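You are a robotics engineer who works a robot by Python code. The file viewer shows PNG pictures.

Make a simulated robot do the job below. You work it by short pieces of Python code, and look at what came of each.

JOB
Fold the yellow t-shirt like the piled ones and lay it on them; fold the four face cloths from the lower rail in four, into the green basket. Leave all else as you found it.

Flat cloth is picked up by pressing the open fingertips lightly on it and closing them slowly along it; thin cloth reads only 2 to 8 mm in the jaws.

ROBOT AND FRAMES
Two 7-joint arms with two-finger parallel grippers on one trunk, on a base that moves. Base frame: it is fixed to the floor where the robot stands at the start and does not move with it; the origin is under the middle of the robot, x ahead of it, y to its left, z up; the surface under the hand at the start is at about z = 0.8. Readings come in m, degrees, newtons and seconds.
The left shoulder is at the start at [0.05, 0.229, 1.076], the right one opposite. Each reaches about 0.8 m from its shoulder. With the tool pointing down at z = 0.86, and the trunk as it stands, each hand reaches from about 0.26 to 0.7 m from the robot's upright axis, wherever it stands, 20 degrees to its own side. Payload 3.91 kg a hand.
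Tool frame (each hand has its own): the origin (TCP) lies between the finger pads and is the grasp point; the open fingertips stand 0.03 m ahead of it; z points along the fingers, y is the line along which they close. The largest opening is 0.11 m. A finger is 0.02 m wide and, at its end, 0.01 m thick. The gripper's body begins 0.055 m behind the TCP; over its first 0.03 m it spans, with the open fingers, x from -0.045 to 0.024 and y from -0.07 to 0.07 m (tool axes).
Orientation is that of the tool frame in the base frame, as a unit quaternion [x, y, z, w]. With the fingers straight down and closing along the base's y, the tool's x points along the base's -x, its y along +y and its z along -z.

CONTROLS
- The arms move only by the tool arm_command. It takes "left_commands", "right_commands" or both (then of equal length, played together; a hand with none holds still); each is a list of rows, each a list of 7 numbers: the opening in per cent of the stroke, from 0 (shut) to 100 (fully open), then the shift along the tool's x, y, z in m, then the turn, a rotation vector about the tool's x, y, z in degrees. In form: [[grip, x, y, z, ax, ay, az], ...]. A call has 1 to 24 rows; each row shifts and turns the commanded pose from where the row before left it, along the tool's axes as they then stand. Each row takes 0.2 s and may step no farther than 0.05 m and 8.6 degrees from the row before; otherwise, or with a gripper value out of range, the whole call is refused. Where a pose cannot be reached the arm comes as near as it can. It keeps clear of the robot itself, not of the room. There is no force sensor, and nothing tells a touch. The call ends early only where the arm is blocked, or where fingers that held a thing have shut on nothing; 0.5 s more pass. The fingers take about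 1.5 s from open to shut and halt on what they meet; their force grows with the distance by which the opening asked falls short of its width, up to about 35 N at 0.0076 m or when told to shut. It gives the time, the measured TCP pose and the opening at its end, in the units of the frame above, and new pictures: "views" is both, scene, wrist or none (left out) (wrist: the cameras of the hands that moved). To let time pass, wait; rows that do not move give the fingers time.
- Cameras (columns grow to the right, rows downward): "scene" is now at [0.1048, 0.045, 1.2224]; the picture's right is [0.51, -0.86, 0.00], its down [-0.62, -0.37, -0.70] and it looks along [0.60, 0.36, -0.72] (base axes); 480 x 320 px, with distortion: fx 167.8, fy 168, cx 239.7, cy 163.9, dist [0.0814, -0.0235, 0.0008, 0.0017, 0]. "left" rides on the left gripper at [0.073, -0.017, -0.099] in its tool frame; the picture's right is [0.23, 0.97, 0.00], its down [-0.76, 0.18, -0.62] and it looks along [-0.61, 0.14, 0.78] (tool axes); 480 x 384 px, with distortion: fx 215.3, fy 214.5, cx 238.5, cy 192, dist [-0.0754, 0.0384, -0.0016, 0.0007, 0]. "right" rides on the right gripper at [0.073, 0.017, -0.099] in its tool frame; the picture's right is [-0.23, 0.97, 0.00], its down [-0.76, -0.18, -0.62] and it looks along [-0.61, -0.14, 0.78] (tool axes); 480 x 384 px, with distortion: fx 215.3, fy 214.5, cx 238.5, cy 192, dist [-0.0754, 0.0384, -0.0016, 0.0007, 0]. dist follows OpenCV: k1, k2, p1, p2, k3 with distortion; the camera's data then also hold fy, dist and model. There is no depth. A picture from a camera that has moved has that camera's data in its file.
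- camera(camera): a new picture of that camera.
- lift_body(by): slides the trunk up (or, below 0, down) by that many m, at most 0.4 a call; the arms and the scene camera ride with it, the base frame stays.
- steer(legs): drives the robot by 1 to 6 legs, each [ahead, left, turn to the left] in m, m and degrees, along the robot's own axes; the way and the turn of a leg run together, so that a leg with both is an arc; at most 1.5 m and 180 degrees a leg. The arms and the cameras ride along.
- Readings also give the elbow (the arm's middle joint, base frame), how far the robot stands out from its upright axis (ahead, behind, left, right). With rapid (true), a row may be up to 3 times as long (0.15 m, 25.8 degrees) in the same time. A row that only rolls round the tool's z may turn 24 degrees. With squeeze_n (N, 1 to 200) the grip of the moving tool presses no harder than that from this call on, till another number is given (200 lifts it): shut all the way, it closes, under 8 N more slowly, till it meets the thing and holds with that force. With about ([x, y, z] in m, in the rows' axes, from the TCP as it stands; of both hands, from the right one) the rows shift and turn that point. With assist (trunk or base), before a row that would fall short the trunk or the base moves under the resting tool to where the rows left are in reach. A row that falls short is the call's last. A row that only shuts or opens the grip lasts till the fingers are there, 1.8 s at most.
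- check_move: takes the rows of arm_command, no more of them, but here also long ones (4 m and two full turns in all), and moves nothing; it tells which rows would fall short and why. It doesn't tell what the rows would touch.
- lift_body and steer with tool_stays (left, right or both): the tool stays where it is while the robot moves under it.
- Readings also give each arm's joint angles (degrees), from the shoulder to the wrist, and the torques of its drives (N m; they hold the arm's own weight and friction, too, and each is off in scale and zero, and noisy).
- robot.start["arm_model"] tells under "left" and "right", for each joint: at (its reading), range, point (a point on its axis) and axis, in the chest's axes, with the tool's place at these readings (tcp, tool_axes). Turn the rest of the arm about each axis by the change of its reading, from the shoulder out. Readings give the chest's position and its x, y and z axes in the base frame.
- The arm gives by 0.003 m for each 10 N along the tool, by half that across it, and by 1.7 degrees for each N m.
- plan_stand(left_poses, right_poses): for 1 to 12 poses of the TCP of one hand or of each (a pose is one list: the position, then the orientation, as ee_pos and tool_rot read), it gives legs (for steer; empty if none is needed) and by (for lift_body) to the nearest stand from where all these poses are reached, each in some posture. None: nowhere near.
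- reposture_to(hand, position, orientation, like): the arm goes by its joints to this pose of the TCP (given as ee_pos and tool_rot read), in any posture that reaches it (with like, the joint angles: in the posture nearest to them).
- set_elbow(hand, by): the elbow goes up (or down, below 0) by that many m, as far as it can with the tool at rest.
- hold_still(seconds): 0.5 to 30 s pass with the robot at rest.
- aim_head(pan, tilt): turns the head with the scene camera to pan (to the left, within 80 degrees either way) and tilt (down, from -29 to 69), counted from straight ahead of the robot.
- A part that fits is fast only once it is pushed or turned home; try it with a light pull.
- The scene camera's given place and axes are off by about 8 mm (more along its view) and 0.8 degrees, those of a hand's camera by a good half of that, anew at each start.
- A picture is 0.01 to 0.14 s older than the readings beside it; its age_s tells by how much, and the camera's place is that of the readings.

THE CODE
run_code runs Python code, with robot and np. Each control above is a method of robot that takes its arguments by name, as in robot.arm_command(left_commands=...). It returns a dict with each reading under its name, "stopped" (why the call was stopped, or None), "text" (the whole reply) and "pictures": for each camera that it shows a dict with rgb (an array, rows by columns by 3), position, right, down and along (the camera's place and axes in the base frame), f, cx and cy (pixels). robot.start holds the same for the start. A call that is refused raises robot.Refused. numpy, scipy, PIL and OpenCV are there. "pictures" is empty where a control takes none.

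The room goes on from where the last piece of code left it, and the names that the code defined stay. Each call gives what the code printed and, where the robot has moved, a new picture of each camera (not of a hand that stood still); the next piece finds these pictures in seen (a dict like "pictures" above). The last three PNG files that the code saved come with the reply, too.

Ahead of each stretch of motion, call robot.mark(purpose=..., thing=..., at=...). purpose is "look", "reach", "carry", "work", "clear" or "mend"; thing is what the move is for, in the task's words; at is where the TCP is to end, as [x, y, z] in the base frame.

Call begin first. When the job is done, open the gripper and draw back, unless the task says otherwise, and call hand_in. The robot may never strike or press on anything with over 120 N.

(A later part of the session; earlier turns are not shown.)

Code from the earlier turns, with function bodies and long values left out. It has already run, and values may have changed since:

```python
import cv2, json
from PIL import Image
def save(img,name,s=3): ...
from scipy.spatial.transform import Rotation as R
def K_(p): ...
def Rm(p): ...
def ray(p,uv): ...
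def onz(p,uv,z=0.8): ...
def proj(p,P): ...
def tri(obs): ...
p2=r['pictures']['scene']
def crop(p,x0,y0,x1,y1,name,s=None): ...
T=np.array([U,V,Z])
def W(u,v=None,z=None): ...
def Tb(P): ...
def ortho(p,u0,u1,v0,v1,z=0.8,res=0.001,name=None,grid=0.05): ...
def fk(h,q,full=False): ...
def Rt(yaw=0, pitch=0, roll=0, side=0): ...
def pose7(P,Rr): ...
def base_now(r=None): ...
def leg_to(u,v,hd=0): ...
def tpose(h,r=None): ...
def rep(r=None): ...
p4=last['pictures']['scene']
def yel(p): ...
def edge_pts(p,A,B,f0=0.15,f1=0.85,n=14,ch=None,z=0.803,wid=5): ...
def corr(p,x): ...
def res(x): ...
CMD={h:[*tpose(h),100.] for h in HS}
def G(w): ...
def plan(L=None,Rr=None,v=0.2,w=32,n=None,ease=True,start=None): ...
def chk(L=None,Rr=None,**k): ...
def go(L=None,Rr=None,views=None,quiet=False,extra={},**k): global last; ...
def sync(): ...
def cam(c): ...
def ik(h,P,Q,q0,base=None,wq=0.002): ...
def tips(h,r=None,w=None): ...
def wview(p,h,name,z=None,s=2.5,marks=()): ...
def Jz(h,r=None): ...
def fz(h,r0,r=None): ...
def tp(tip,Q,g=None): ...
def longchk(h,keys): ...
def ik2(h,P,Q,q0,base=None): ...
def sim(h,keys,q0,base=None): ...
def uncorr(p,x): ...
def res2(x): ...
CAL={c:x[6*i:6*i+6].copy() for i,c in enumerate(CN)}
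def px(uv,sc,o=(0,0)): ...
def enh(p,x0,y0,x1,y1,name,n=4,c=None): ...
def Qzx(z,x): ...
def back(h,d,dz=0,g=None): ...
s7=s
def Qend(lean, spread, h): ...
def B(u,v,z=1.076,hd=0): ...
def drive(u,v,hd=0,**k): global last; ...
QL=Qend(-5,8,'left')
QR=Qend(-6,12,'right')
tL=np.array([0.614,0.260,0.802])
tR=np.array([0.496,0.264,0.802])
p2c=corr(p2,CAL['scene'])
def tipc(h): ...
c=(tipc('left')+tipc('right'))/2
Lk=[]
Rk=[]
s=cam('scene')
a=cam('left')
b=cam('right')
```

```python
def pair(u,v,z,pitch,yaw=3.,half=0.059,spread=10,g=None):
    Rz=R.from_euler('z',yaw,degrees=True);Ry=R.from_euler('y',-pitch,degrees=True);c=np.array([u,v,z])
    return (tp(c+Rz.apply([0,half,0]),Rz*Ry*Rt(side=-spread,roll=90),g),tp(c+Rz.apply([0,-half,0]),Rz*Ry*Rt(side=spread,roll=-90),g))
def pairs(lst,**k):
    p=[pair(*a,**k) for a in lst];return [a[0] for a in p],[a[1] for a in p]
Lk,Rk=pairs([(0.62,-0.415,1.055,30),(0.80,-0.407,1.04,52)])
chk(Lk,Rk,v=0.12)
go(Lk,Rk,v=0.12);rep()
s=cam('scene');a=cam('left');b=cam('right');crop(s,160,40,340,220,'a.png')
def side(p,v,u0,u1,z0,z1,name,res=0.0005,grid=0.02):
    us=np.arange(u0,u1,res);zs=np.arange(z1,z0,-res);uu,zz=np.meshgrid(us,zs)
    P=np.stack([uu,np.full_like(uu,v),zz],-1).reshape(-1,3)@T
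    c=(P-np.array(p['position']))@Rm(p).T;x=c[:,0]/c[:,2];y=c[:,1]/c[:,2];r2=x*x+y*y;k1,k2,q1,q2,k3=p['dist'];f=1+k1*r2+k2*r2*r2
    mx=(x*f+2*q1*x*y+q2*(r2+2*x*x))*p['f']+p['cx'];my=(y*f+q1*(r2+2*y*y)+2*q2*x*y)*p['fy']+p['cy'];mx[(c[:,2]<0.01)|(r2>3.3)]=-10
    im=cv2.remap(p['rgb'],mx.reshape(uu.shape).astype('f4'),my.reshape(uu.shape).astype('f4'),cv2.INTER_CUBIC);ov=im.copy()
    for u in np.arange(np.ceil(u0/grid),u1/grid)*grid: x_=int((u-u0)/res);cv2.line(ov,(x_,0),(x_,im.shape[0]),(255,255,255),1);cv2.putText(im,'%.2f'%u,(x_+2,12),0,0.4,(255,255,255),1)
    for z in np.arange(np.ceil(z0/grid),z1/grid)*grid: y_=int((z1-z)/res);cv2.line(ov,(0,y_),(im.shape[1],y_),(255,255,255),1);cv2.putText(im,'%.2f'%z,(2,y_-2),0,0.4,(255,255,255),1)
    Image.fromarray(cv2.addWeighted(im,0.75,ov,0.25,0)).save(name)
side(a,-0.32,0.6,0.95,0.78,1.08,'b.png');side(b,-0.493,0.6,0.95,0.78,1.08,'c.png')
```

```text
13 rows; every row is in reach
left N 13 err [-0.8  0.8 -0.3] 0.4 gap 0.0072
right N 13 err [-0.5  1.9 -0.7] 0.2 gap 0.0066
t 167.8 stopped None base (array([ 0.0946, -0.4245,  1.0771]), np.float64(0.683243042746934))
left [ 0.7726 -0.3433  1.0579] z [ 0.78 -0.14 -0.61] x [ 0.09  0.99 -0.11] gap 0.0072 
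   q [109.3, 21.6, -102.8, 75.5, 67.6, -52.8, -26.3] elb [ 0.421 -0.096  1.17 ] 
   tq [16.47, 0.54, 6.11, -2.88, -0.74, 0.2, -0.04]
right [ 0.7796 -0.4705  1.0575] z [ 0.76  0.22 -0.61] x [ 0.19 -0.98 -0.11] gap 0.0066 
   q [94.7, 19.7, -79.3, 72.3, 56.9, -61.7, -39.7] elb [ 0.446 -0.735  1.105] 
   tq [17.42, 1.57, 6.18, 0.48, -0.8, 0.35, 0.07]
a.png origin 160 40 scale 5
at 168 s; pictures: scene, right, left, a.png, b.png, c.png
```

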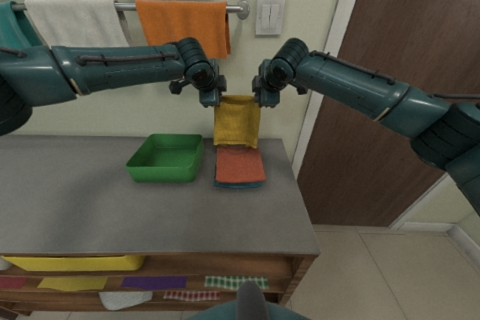

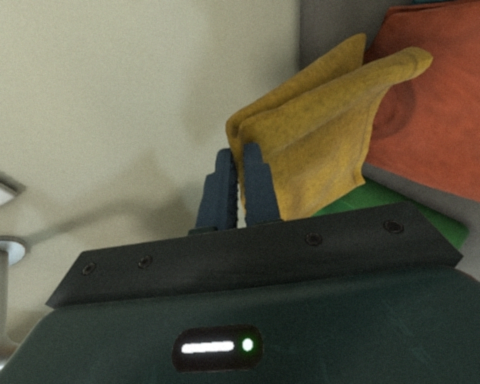

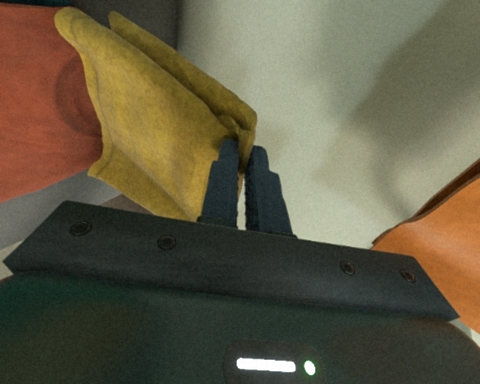

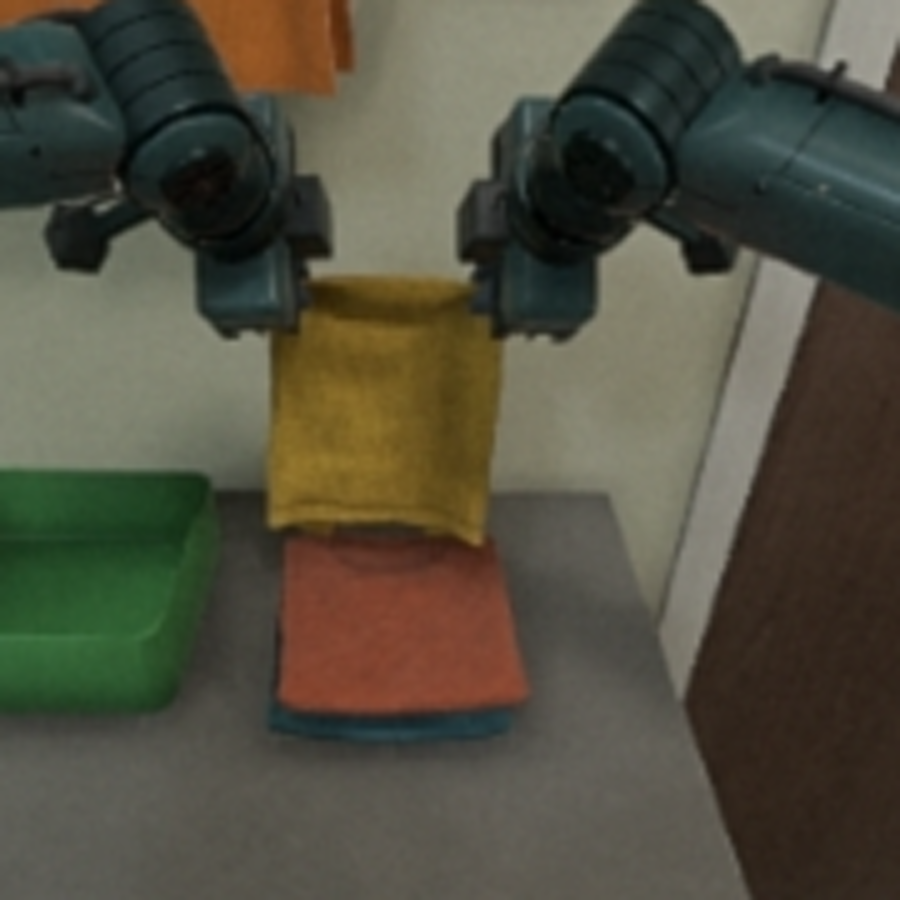

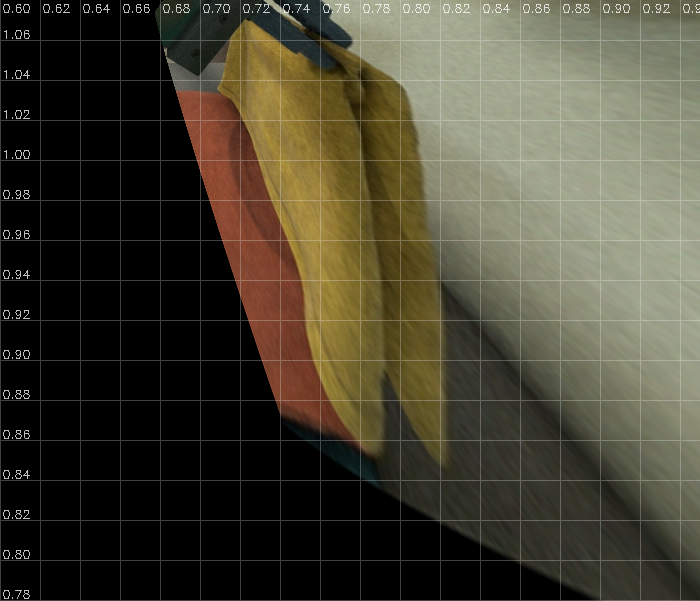

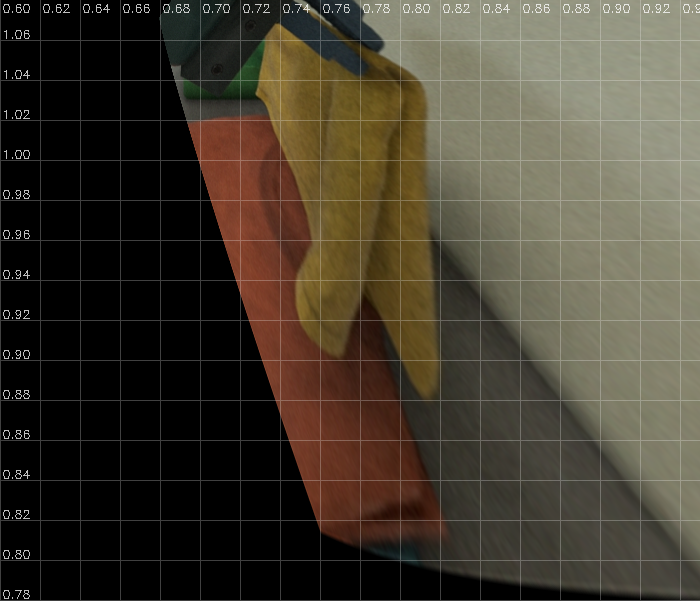

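```python
Lk,Rk=pairs([(0.845,-0.404,1.02,56),(0.838,-0.404,1.0,56),(0.79,-0.407,0.995,54),(0.735,-0.41,0.975,52)])
chk(Lk,Rk,v=0.07)
go(Lk,Rk,v=0.07)
s=cam('scene');a=cam('left');b=cam('right');crop(s,160,60,340,220,'a.png');crop(a,0,0,320,240,'b.png');crop(b,160,0,480,240,'c.png')
```

```text
15 rows; every row is in reach
left N 15 err [-0.6  1.   0.1] 0.3 gap 0.0072
right N 15 err [ 0.3  0.9 -0.5] 0.3 gap 0.0066
a.png origin 160 60 scale 6
b.png origin 0 0 scale 4
c.png origin 160 0 scale 4
at 173 s; pictures: scene, right, left, a.png, b.png, c.png
```

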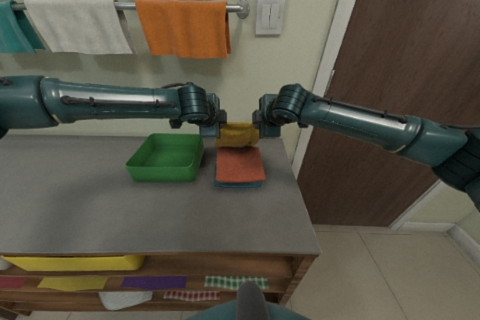

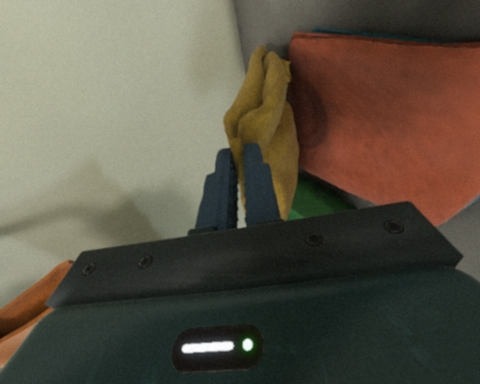

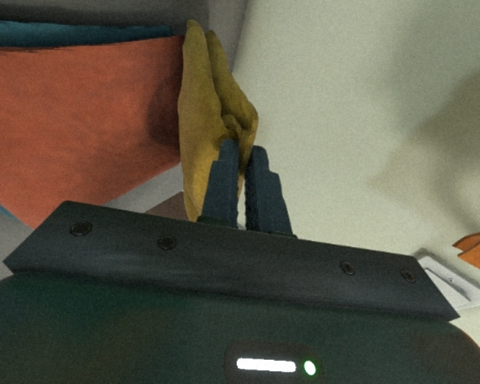

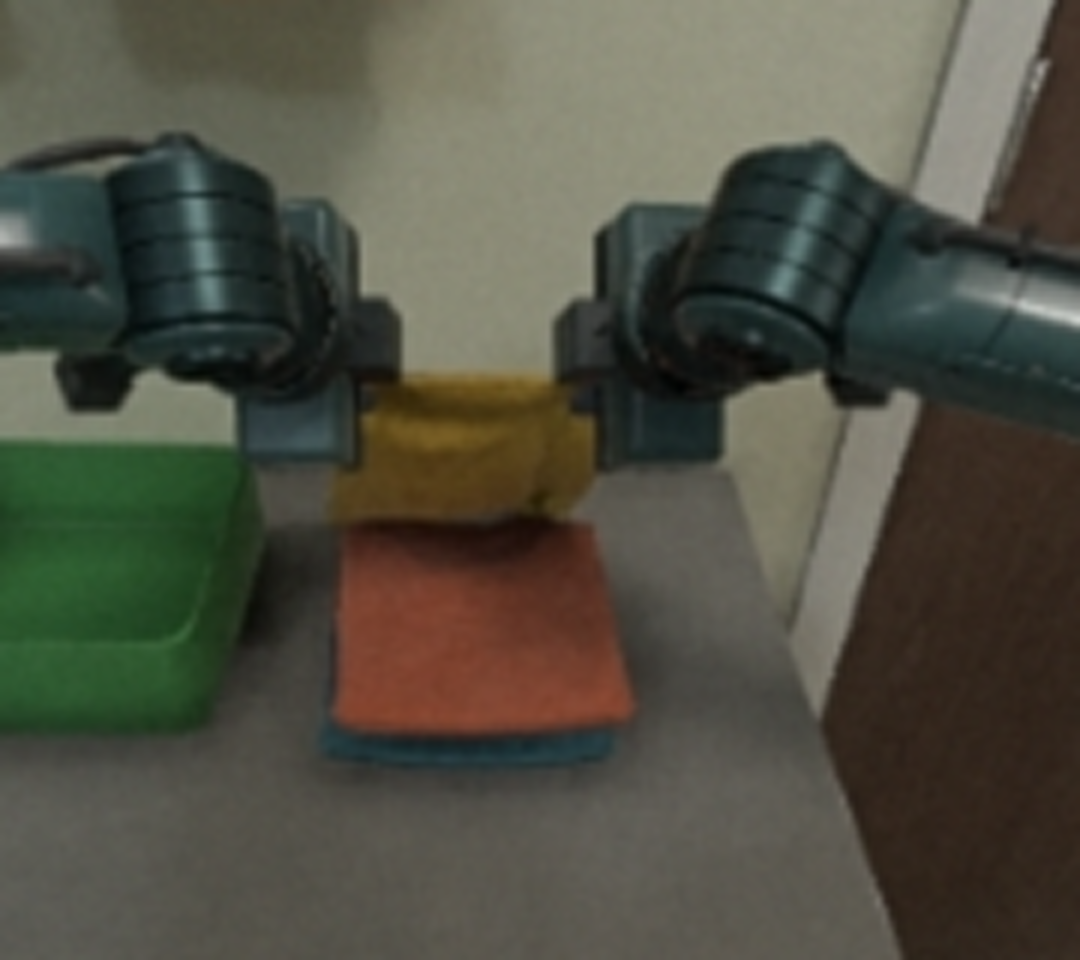

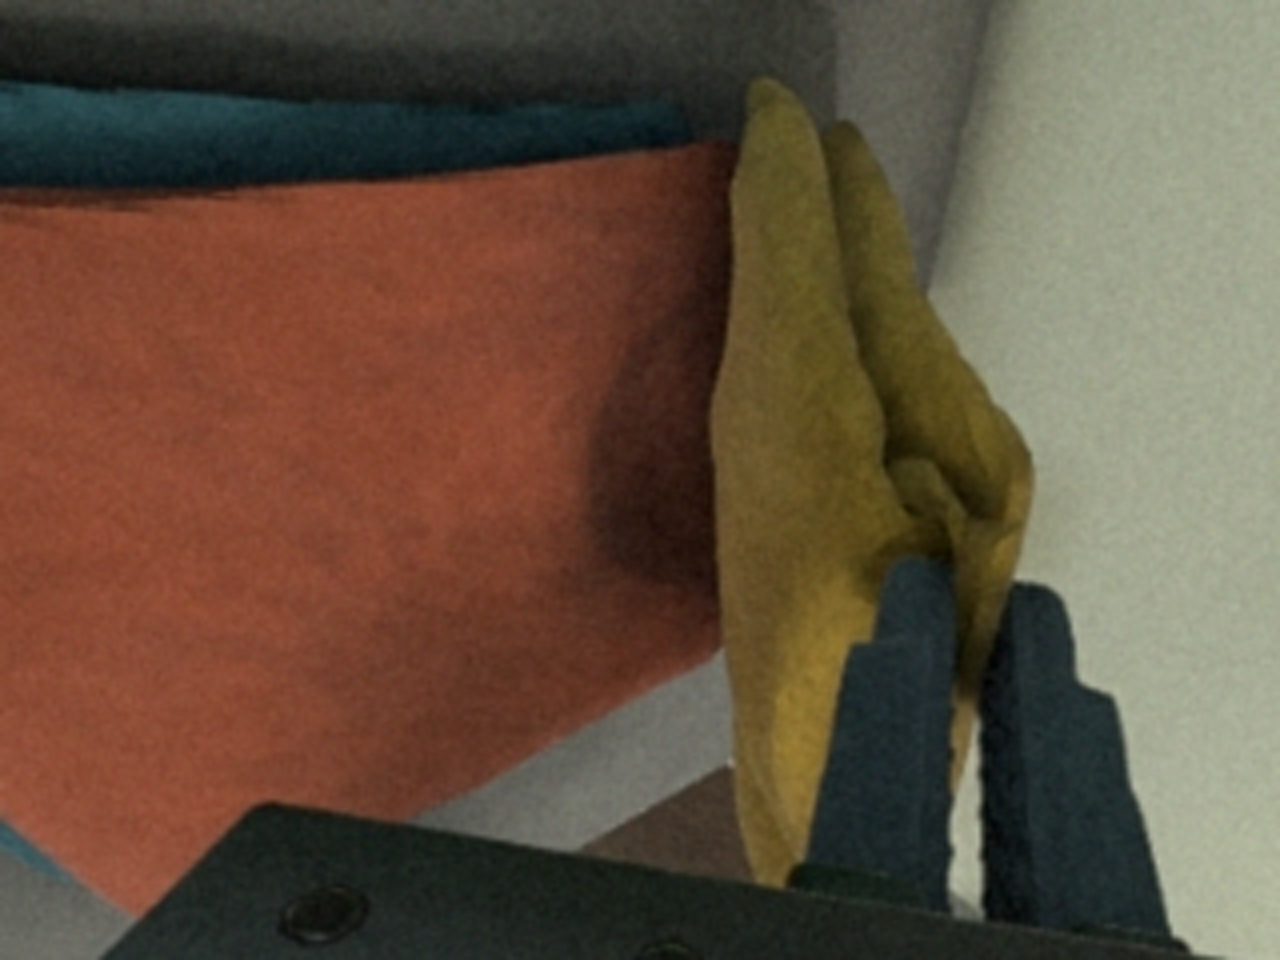

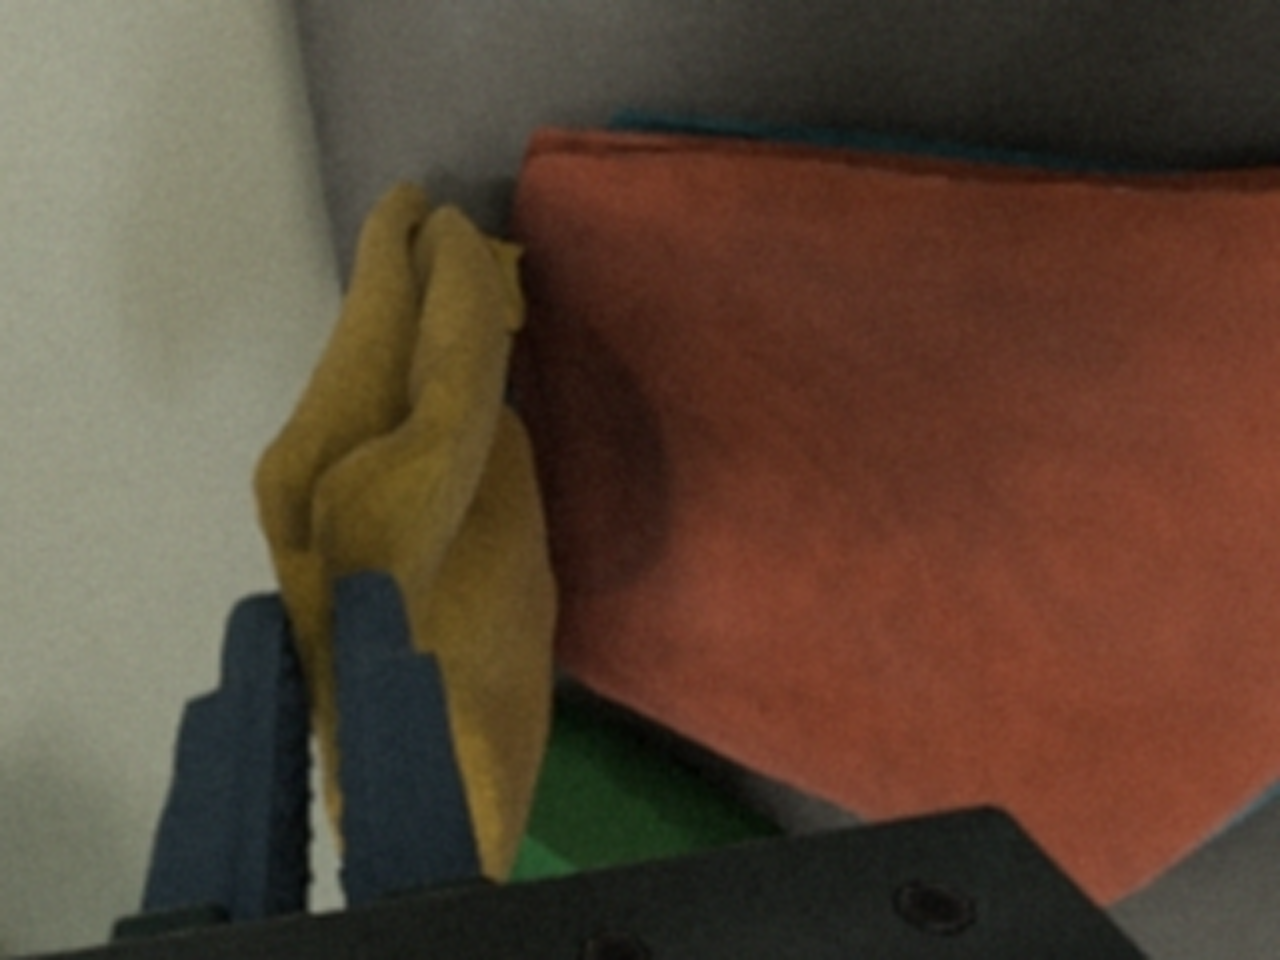

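```python
Lk,Rk=pairs([(0.69,-0.417,0.945,50),(0.655,-0.42,0.905,50),(0.64,-0.42,0.872,50)])
chk(Lk,Rk,v=0.07)
go(Lk,Rk,v=0.07)
s=cam('scene');a=cam('left');b=cam('right');crop(s,170,110,320,220,'a.png');ortho(b,0.55,0.92,-0.6,-0.2,z=0.852,res=0.0005,name='b.png',grid=0.02);ortho(a,0.55,0.92,-0.6,-0.2,z=0.852,res=0.0005,name='c.png',grid=0.02);
```

```text
12 rows; every row is in reach
left N 12 err [-0.6  0.3  0.2] 0.4 gap 0.0072
right N 12 err [0.1 0.8 0.2] 0.3 gap 0.0066
a.png origin 170 110 scale 9
at 176 s; pictures: scene, right, left, a.png, b.png, c.png
```

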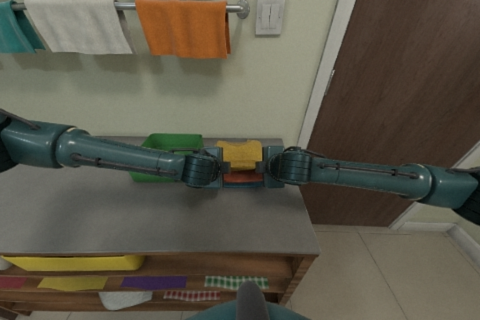

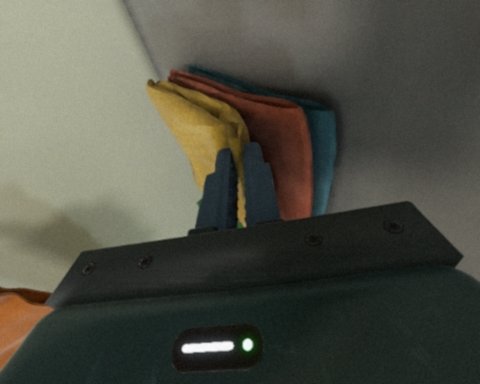

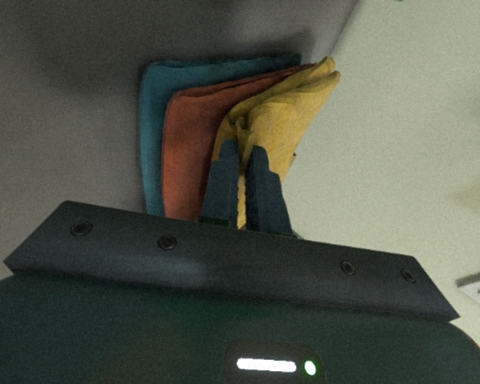

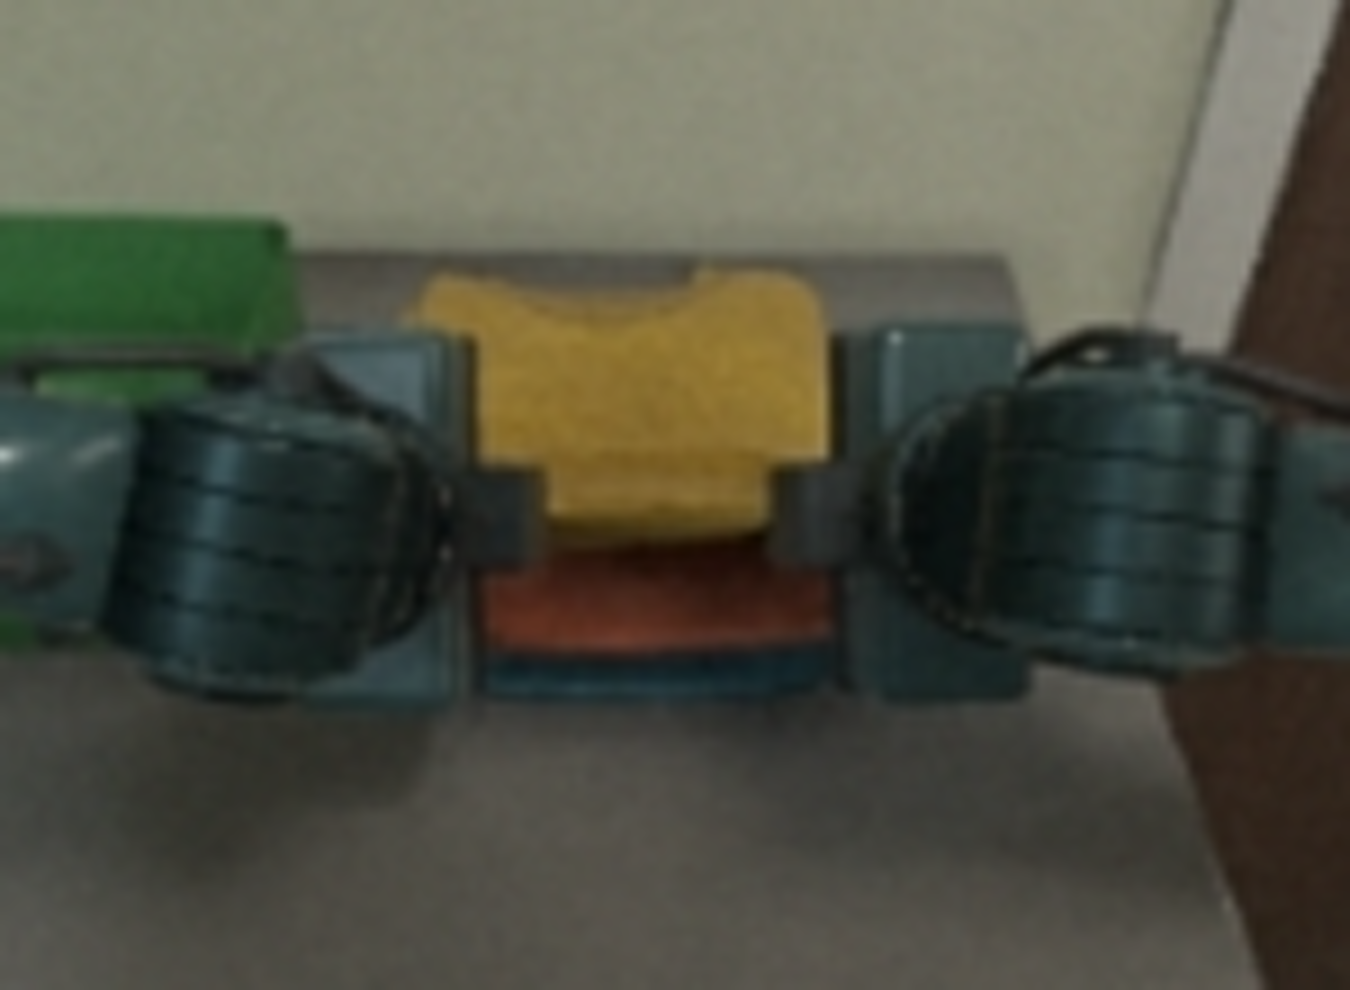

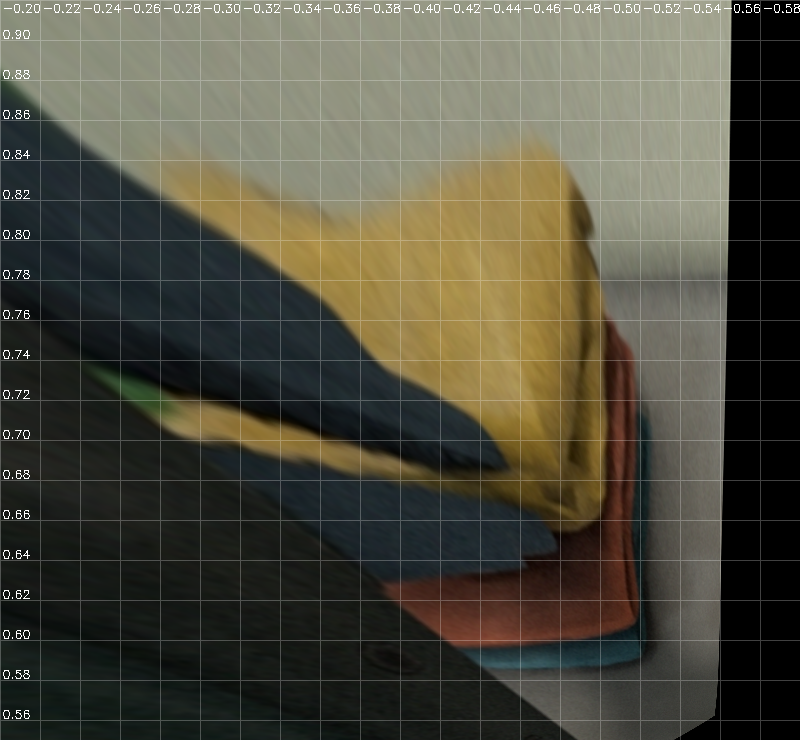

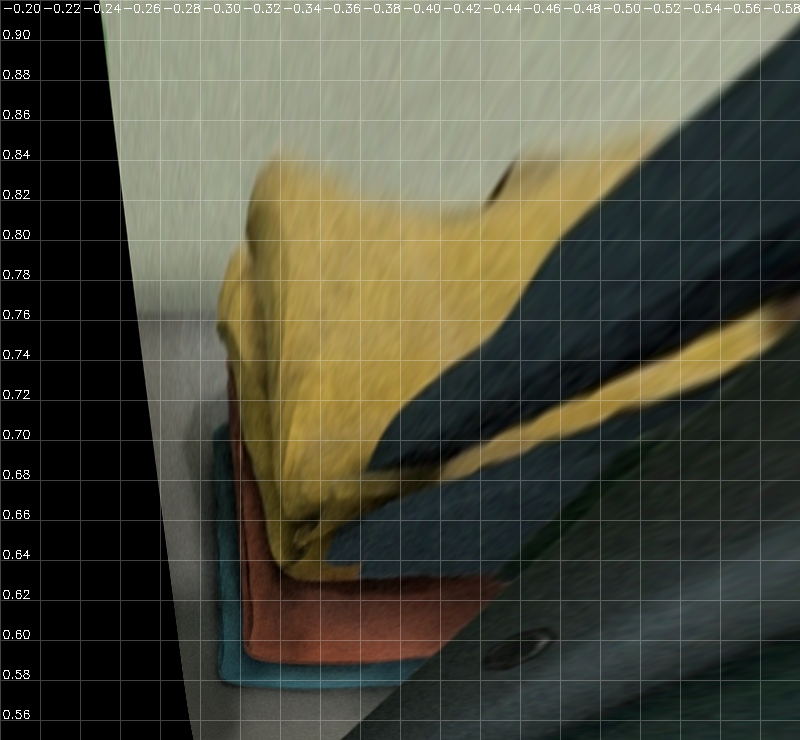

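```python
Lk,Rk=pairs([(0.626,-0.421,0.857,52)]);go(Lk,Rk,v=0.04)
robot.mark(purpose='clear',thing='folded yellow t-shirt on the pile',at=list(W(0.52,-0.5,0.96)))
Lk,Rk=pairs([(0.626,-0.421,0.86,52)],g=G(0.026));go(Lk,Rk,n=2,ease=False)
Lk,Rk=pairs([(0.585,-0.421,0.868,52)],g=G(0.028))
l2,r2=pair(0.55,-0.421,0.95,40,yaw=0,half=0.11)
chk(Lk+[l2],Rk+[r2],v=0.1)
go(Lk+[l2],Rk+[r2],v=0.1)
s=cam('scene');a=cam('left');b=cam('right');enh(s,190,120,290,200,'a.png',c='scene');enh(a,230,0,480,200,'b.png',c='left');enh(b,0,0,250,200,'c.png',c='right')
```

```text
left N 5 err [-0.9  1.  -0.3] 0.3 gap 0.0072
right N 5 err [-0.   1.3 -0.6] 0.2 gap 0.0066
left N 2 err [ 0.2  1.  -0.3] 0.3 gap 0.0258
right N 2 err [0.1 1.4 0.2] 0.1 gap 0.0261
9 rows; every row is in reach
left N 9 err [-0.8  0.6 -0.8] 0.2 gap 0.0288
right N 9 err [-0.5  0.6  0.3] 0.1 gap 0.0291
a.png origin 190 120 scale 12
b.png origin 230 0 scale 5
c.png origin 0 0 scale 5
at 180 s; pictures: scene, right, left, a.png, b.png, c.png
```

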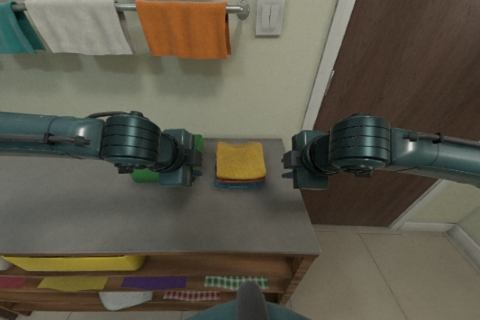

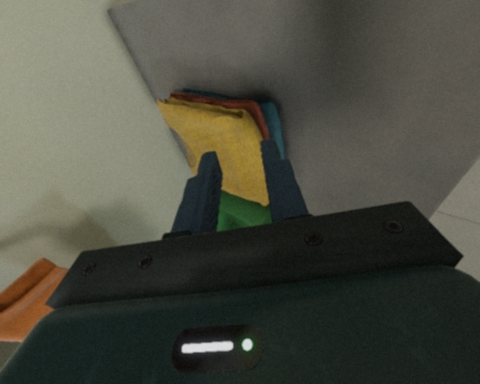

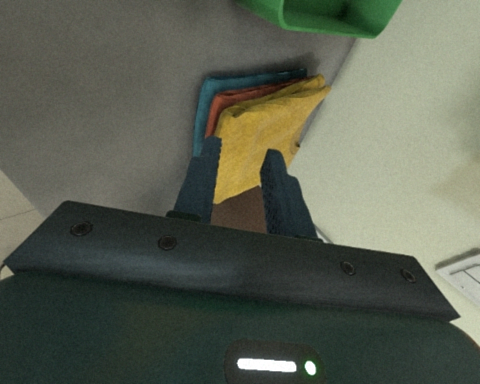

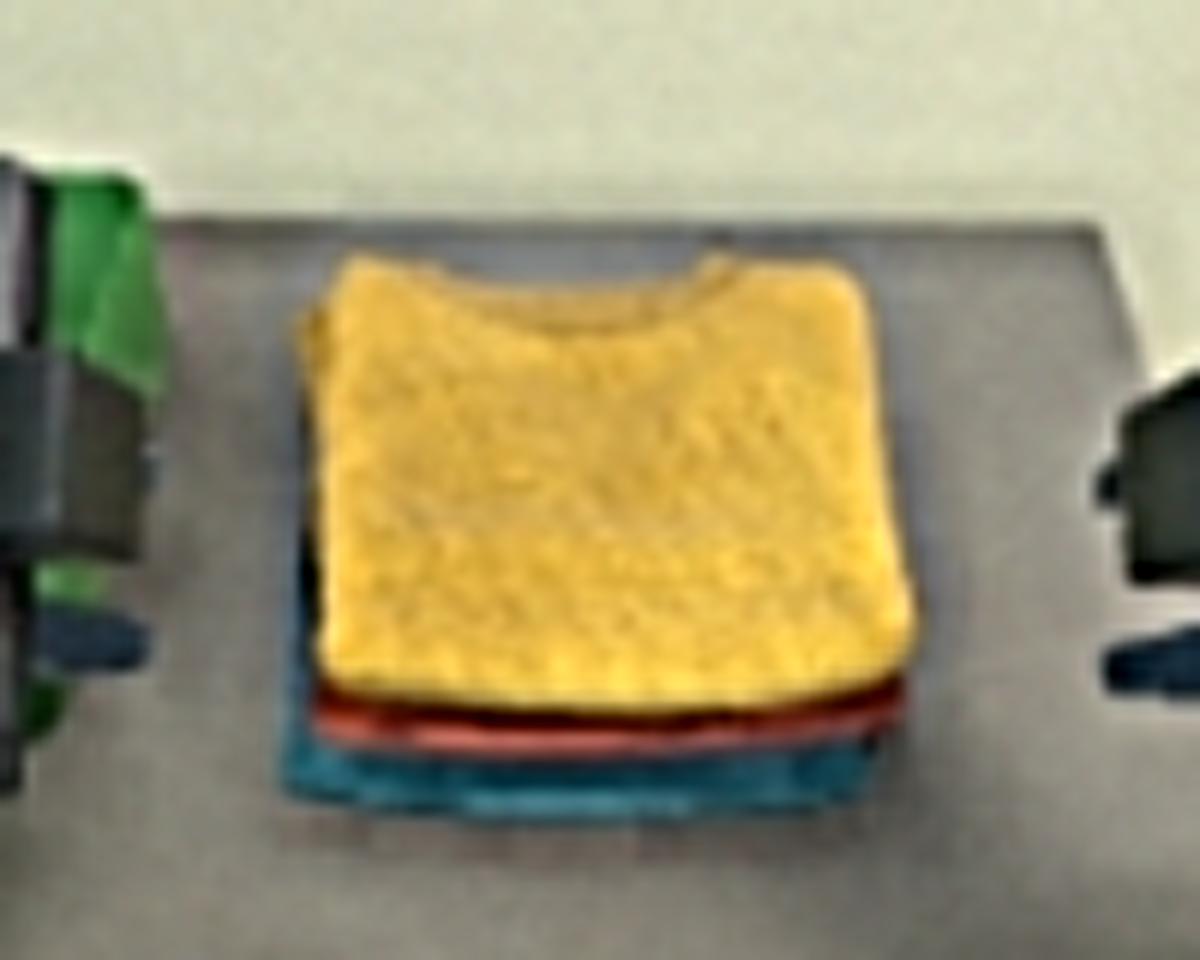

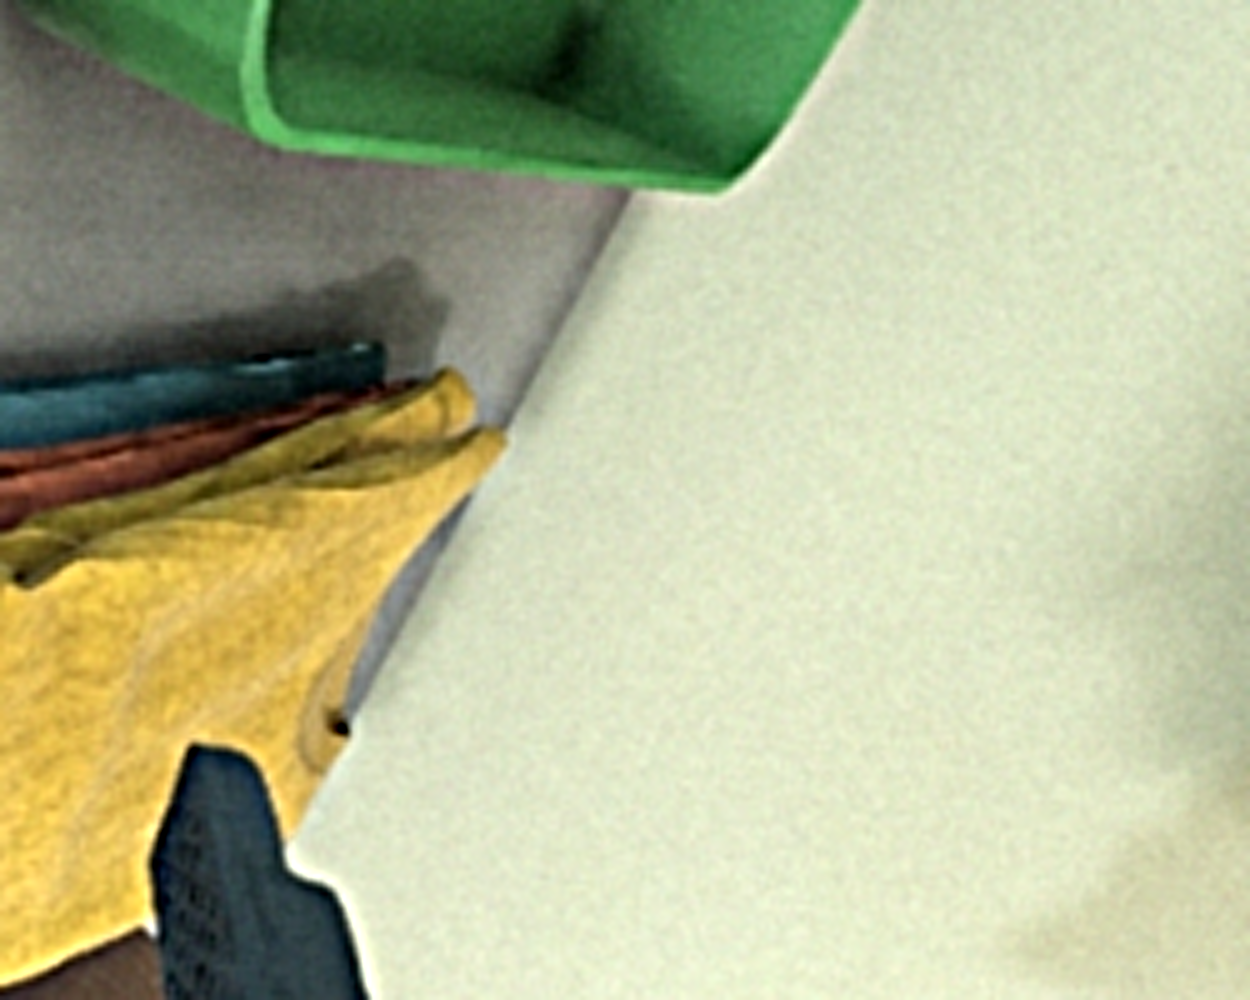

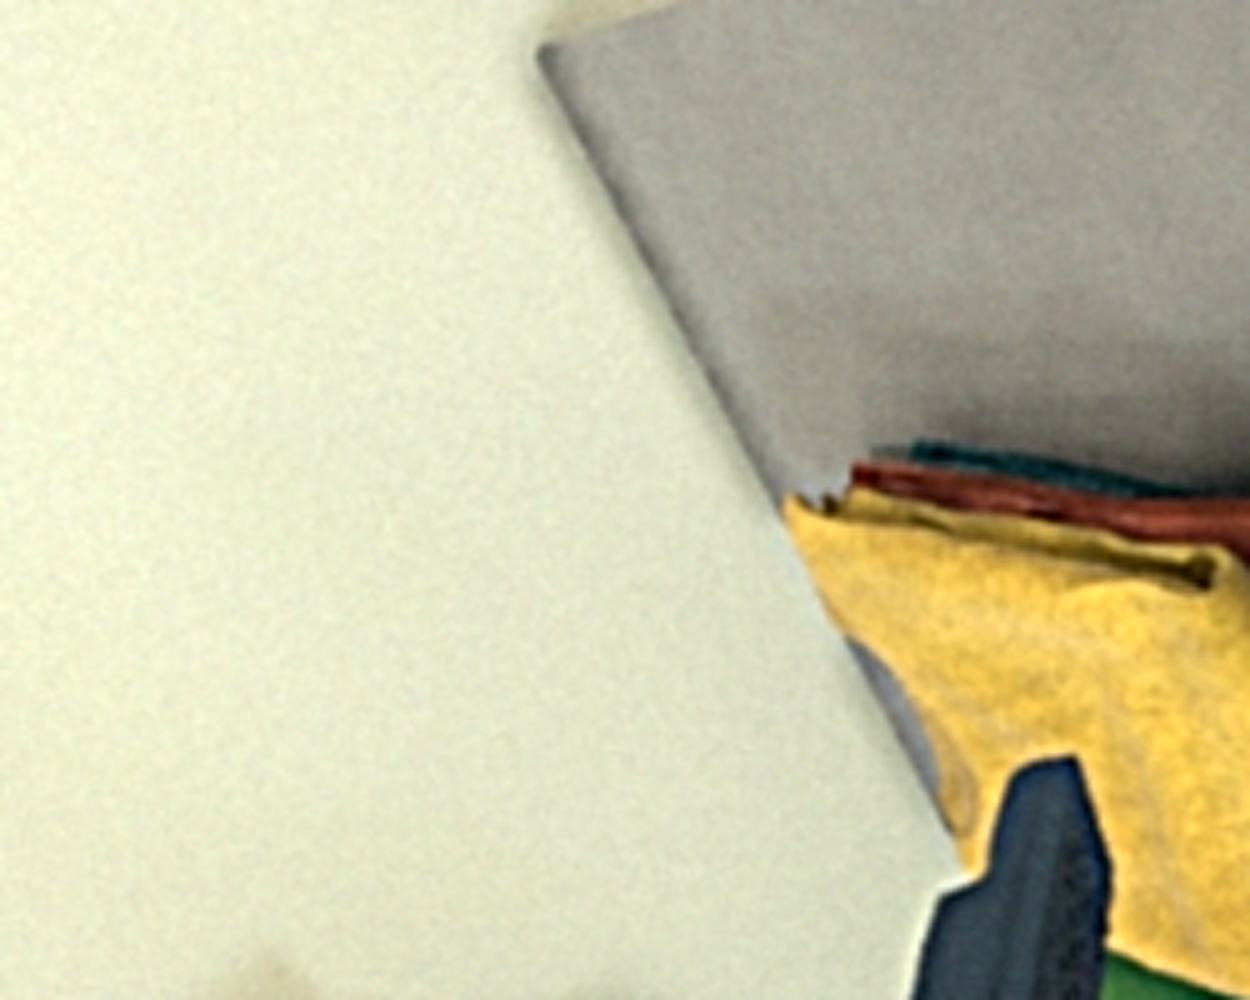

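```python
sA=s
robot.mark(purpose='reach',thing='orange face cloth on the lower rail',at=list(W(0.81,-0.345,1.15)))
drive(0.09,-0.24)
sB=cam('scene');enh(sB,150,0,330,75,'a.png',c='scene');enh(sA,120,0,300,75,'b.png')
b=cam('right');a=cam('left');enh(s7,270,120,370,190,'c.png')
```

```text
base (array([ 0.0905, -0.2397,  1.0776]), np.float64(-0.13933652773296146)) None
a.png origin 150 0 scale 7
b.png origin 120 0 scale 7
c.png origin 270 120 scale 14
at 183 s; pictures: scene, right, left, a.png, b.png, c.png
```

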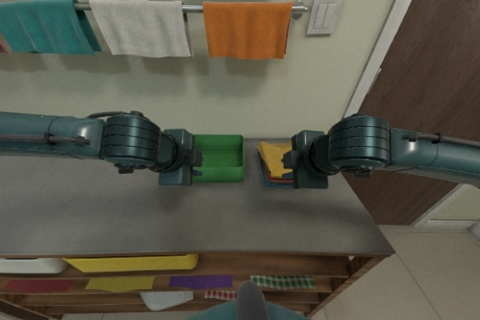

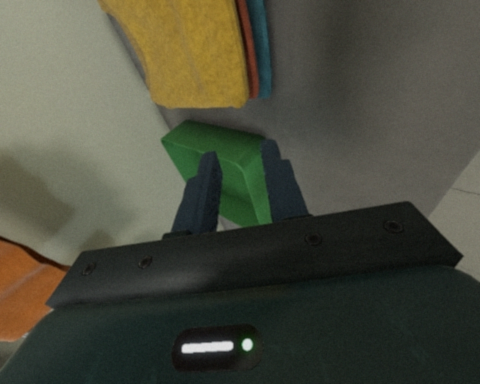

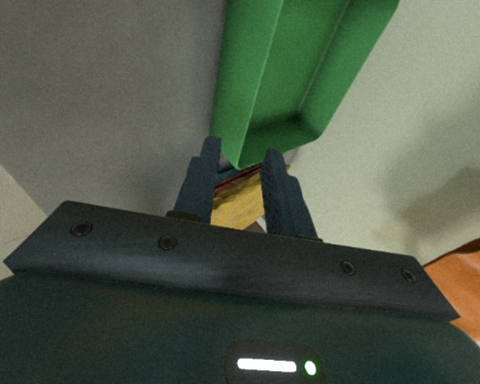

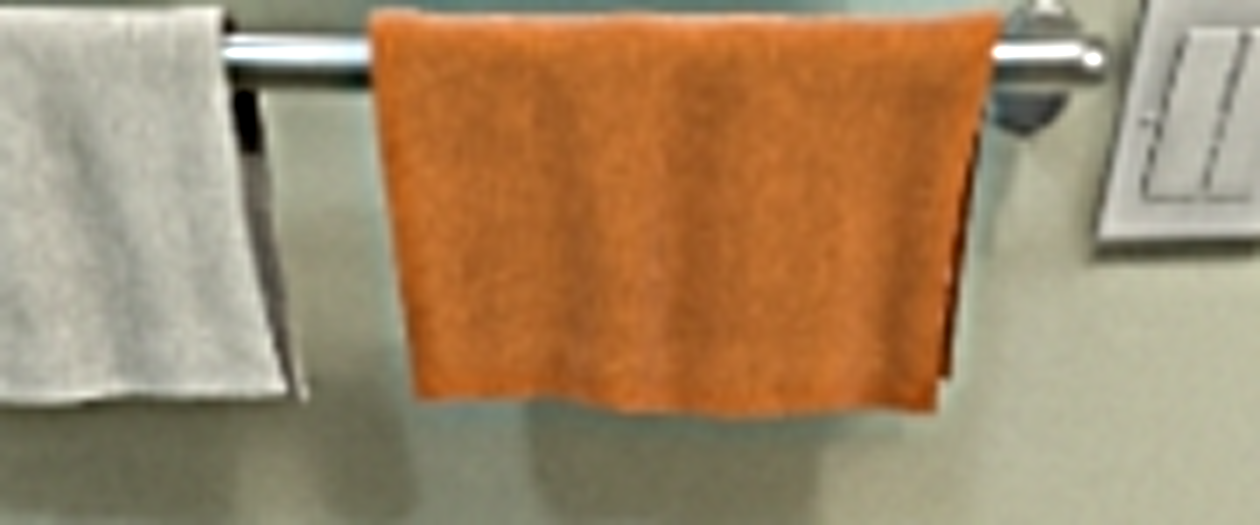

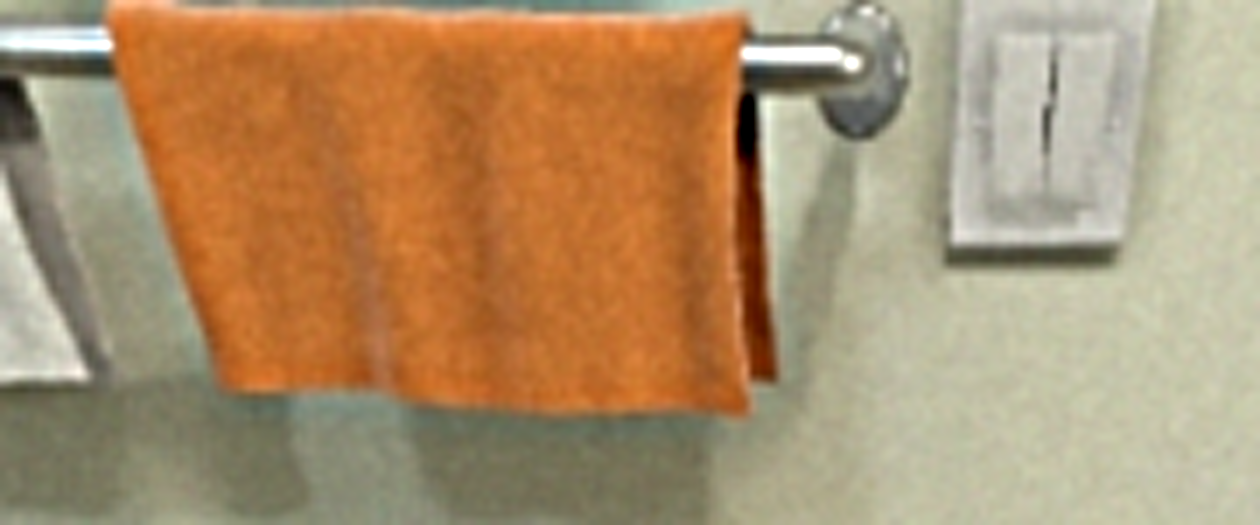

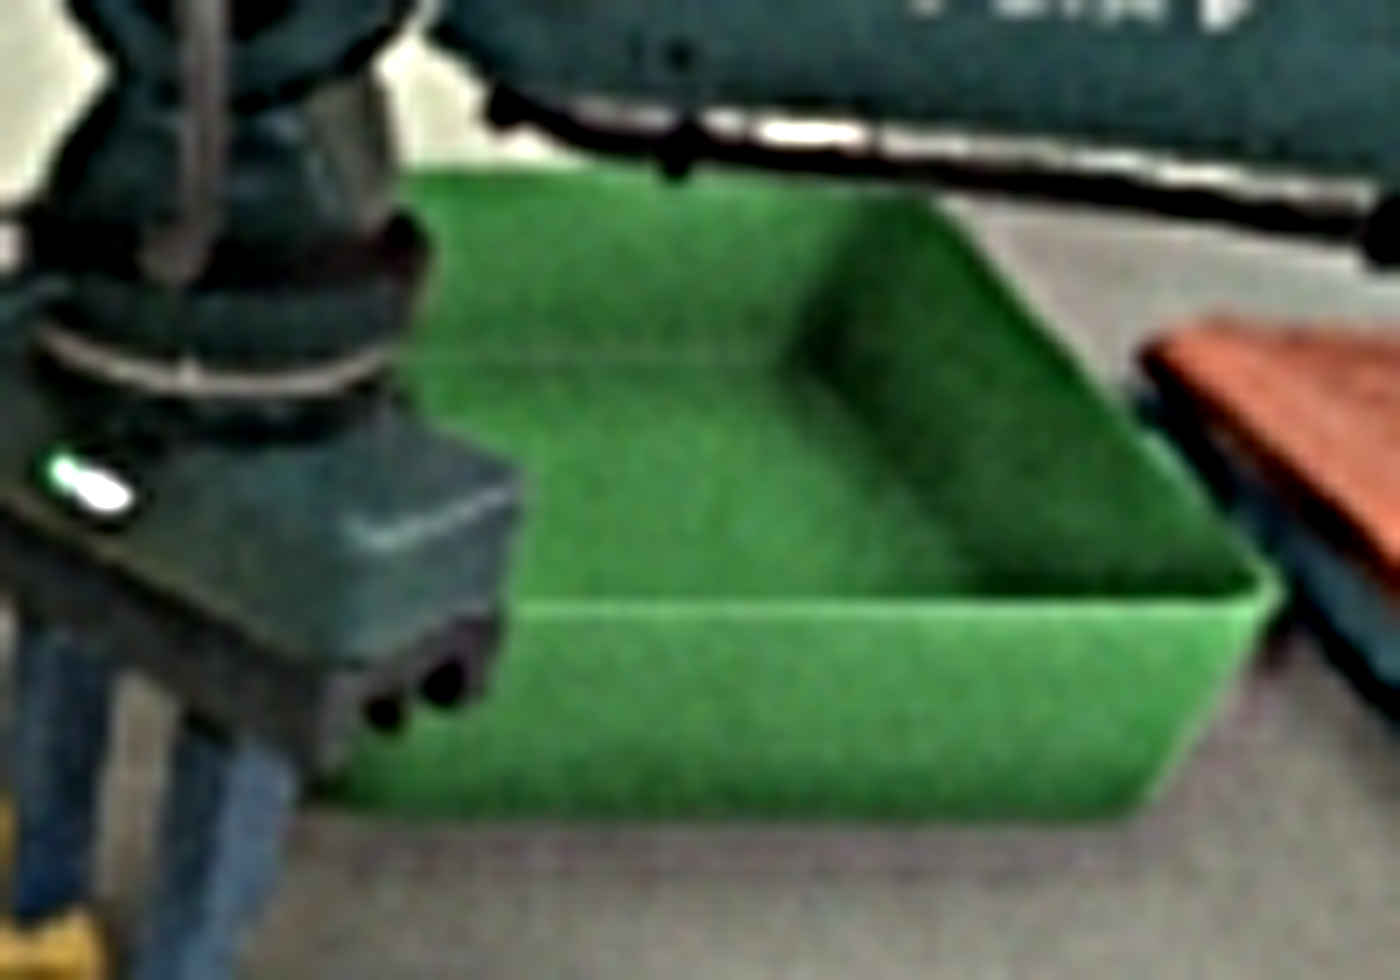

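```python
for n,ub,ua in[('frontL',(416,402),(225,392)),('frontR',(937,412),(748,414)),('backR',(951,378),(777,380)),('topL',(372,14),(108,3)),('topR',(1001,18),(748,16))]:
    X,e=tri([(sB,px(ub,7,(150,0))),(sA,px(ua,7,(120,0)))]);print(n,Tb(X),e)
X,e=tri([(s7,px((1272,598),14,(270,120))),(sB,(242.5,166.5))]);print('rimNR',Tb(X),e)
X,e=tri([(s7,px((925,197),14,(270,120))),(sB,(241.5,135))]);print('rimFR',Tb(X),e)
X,e=tri([(b,(163,139)),(a,(321,135))]);print('rimFR',Tb(X),e)
ortho(corr(p4,CAL['scene']),0.55,0.92,-0.32,0.05,z=0.872,res=0.0005,name='a.png',grid=0.02);ortho(sB,0.55,0.92,-0.32,0.05,z=0.872,res=0.0005,name='b.png',grid=0.02)
ortho(b,0.55,0.92,-0.55,-0.2,z=0.858,res=0.0005,name='c.png',grid=0.02);
```

```text
frontL [ 0.832  -0.1387  1.1476] [array([-0. ,  0.1]), array([-0. , -0.1])]
frontR [ 0.8247 -0.3675  1.1459] [array([ 0., -0.]), array([ 0., -0.])]
backR [ 0.8578 -0.3785  1.1534] [array([ 0., -0.]), array([0., 0.])]
topL [ 0.8346 -0.1365  1.2657] [array([0. , 0.1]), array([-0. , -0.1])]
topR [ 0.8433 -0.3719  1.2659] [array([ 0. , -0.2]), array([0. , 0.2])]
rimNR [ 0.6397 -0.2458  0.8681] [array([0. , 0.2]), array([-0. , -0.2])]
rimFR [ 0.8272 -0.2431  0.8739] [array([ 0.1, -0.9]), array([0. , 0.9])]
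rimFR [ 0.8393 -0.2438  0.8688] [array([-1.6,  0.9]), array([-1.7, -0.8])]
at 183 s; pictures: a.png, b.png, c.png
```

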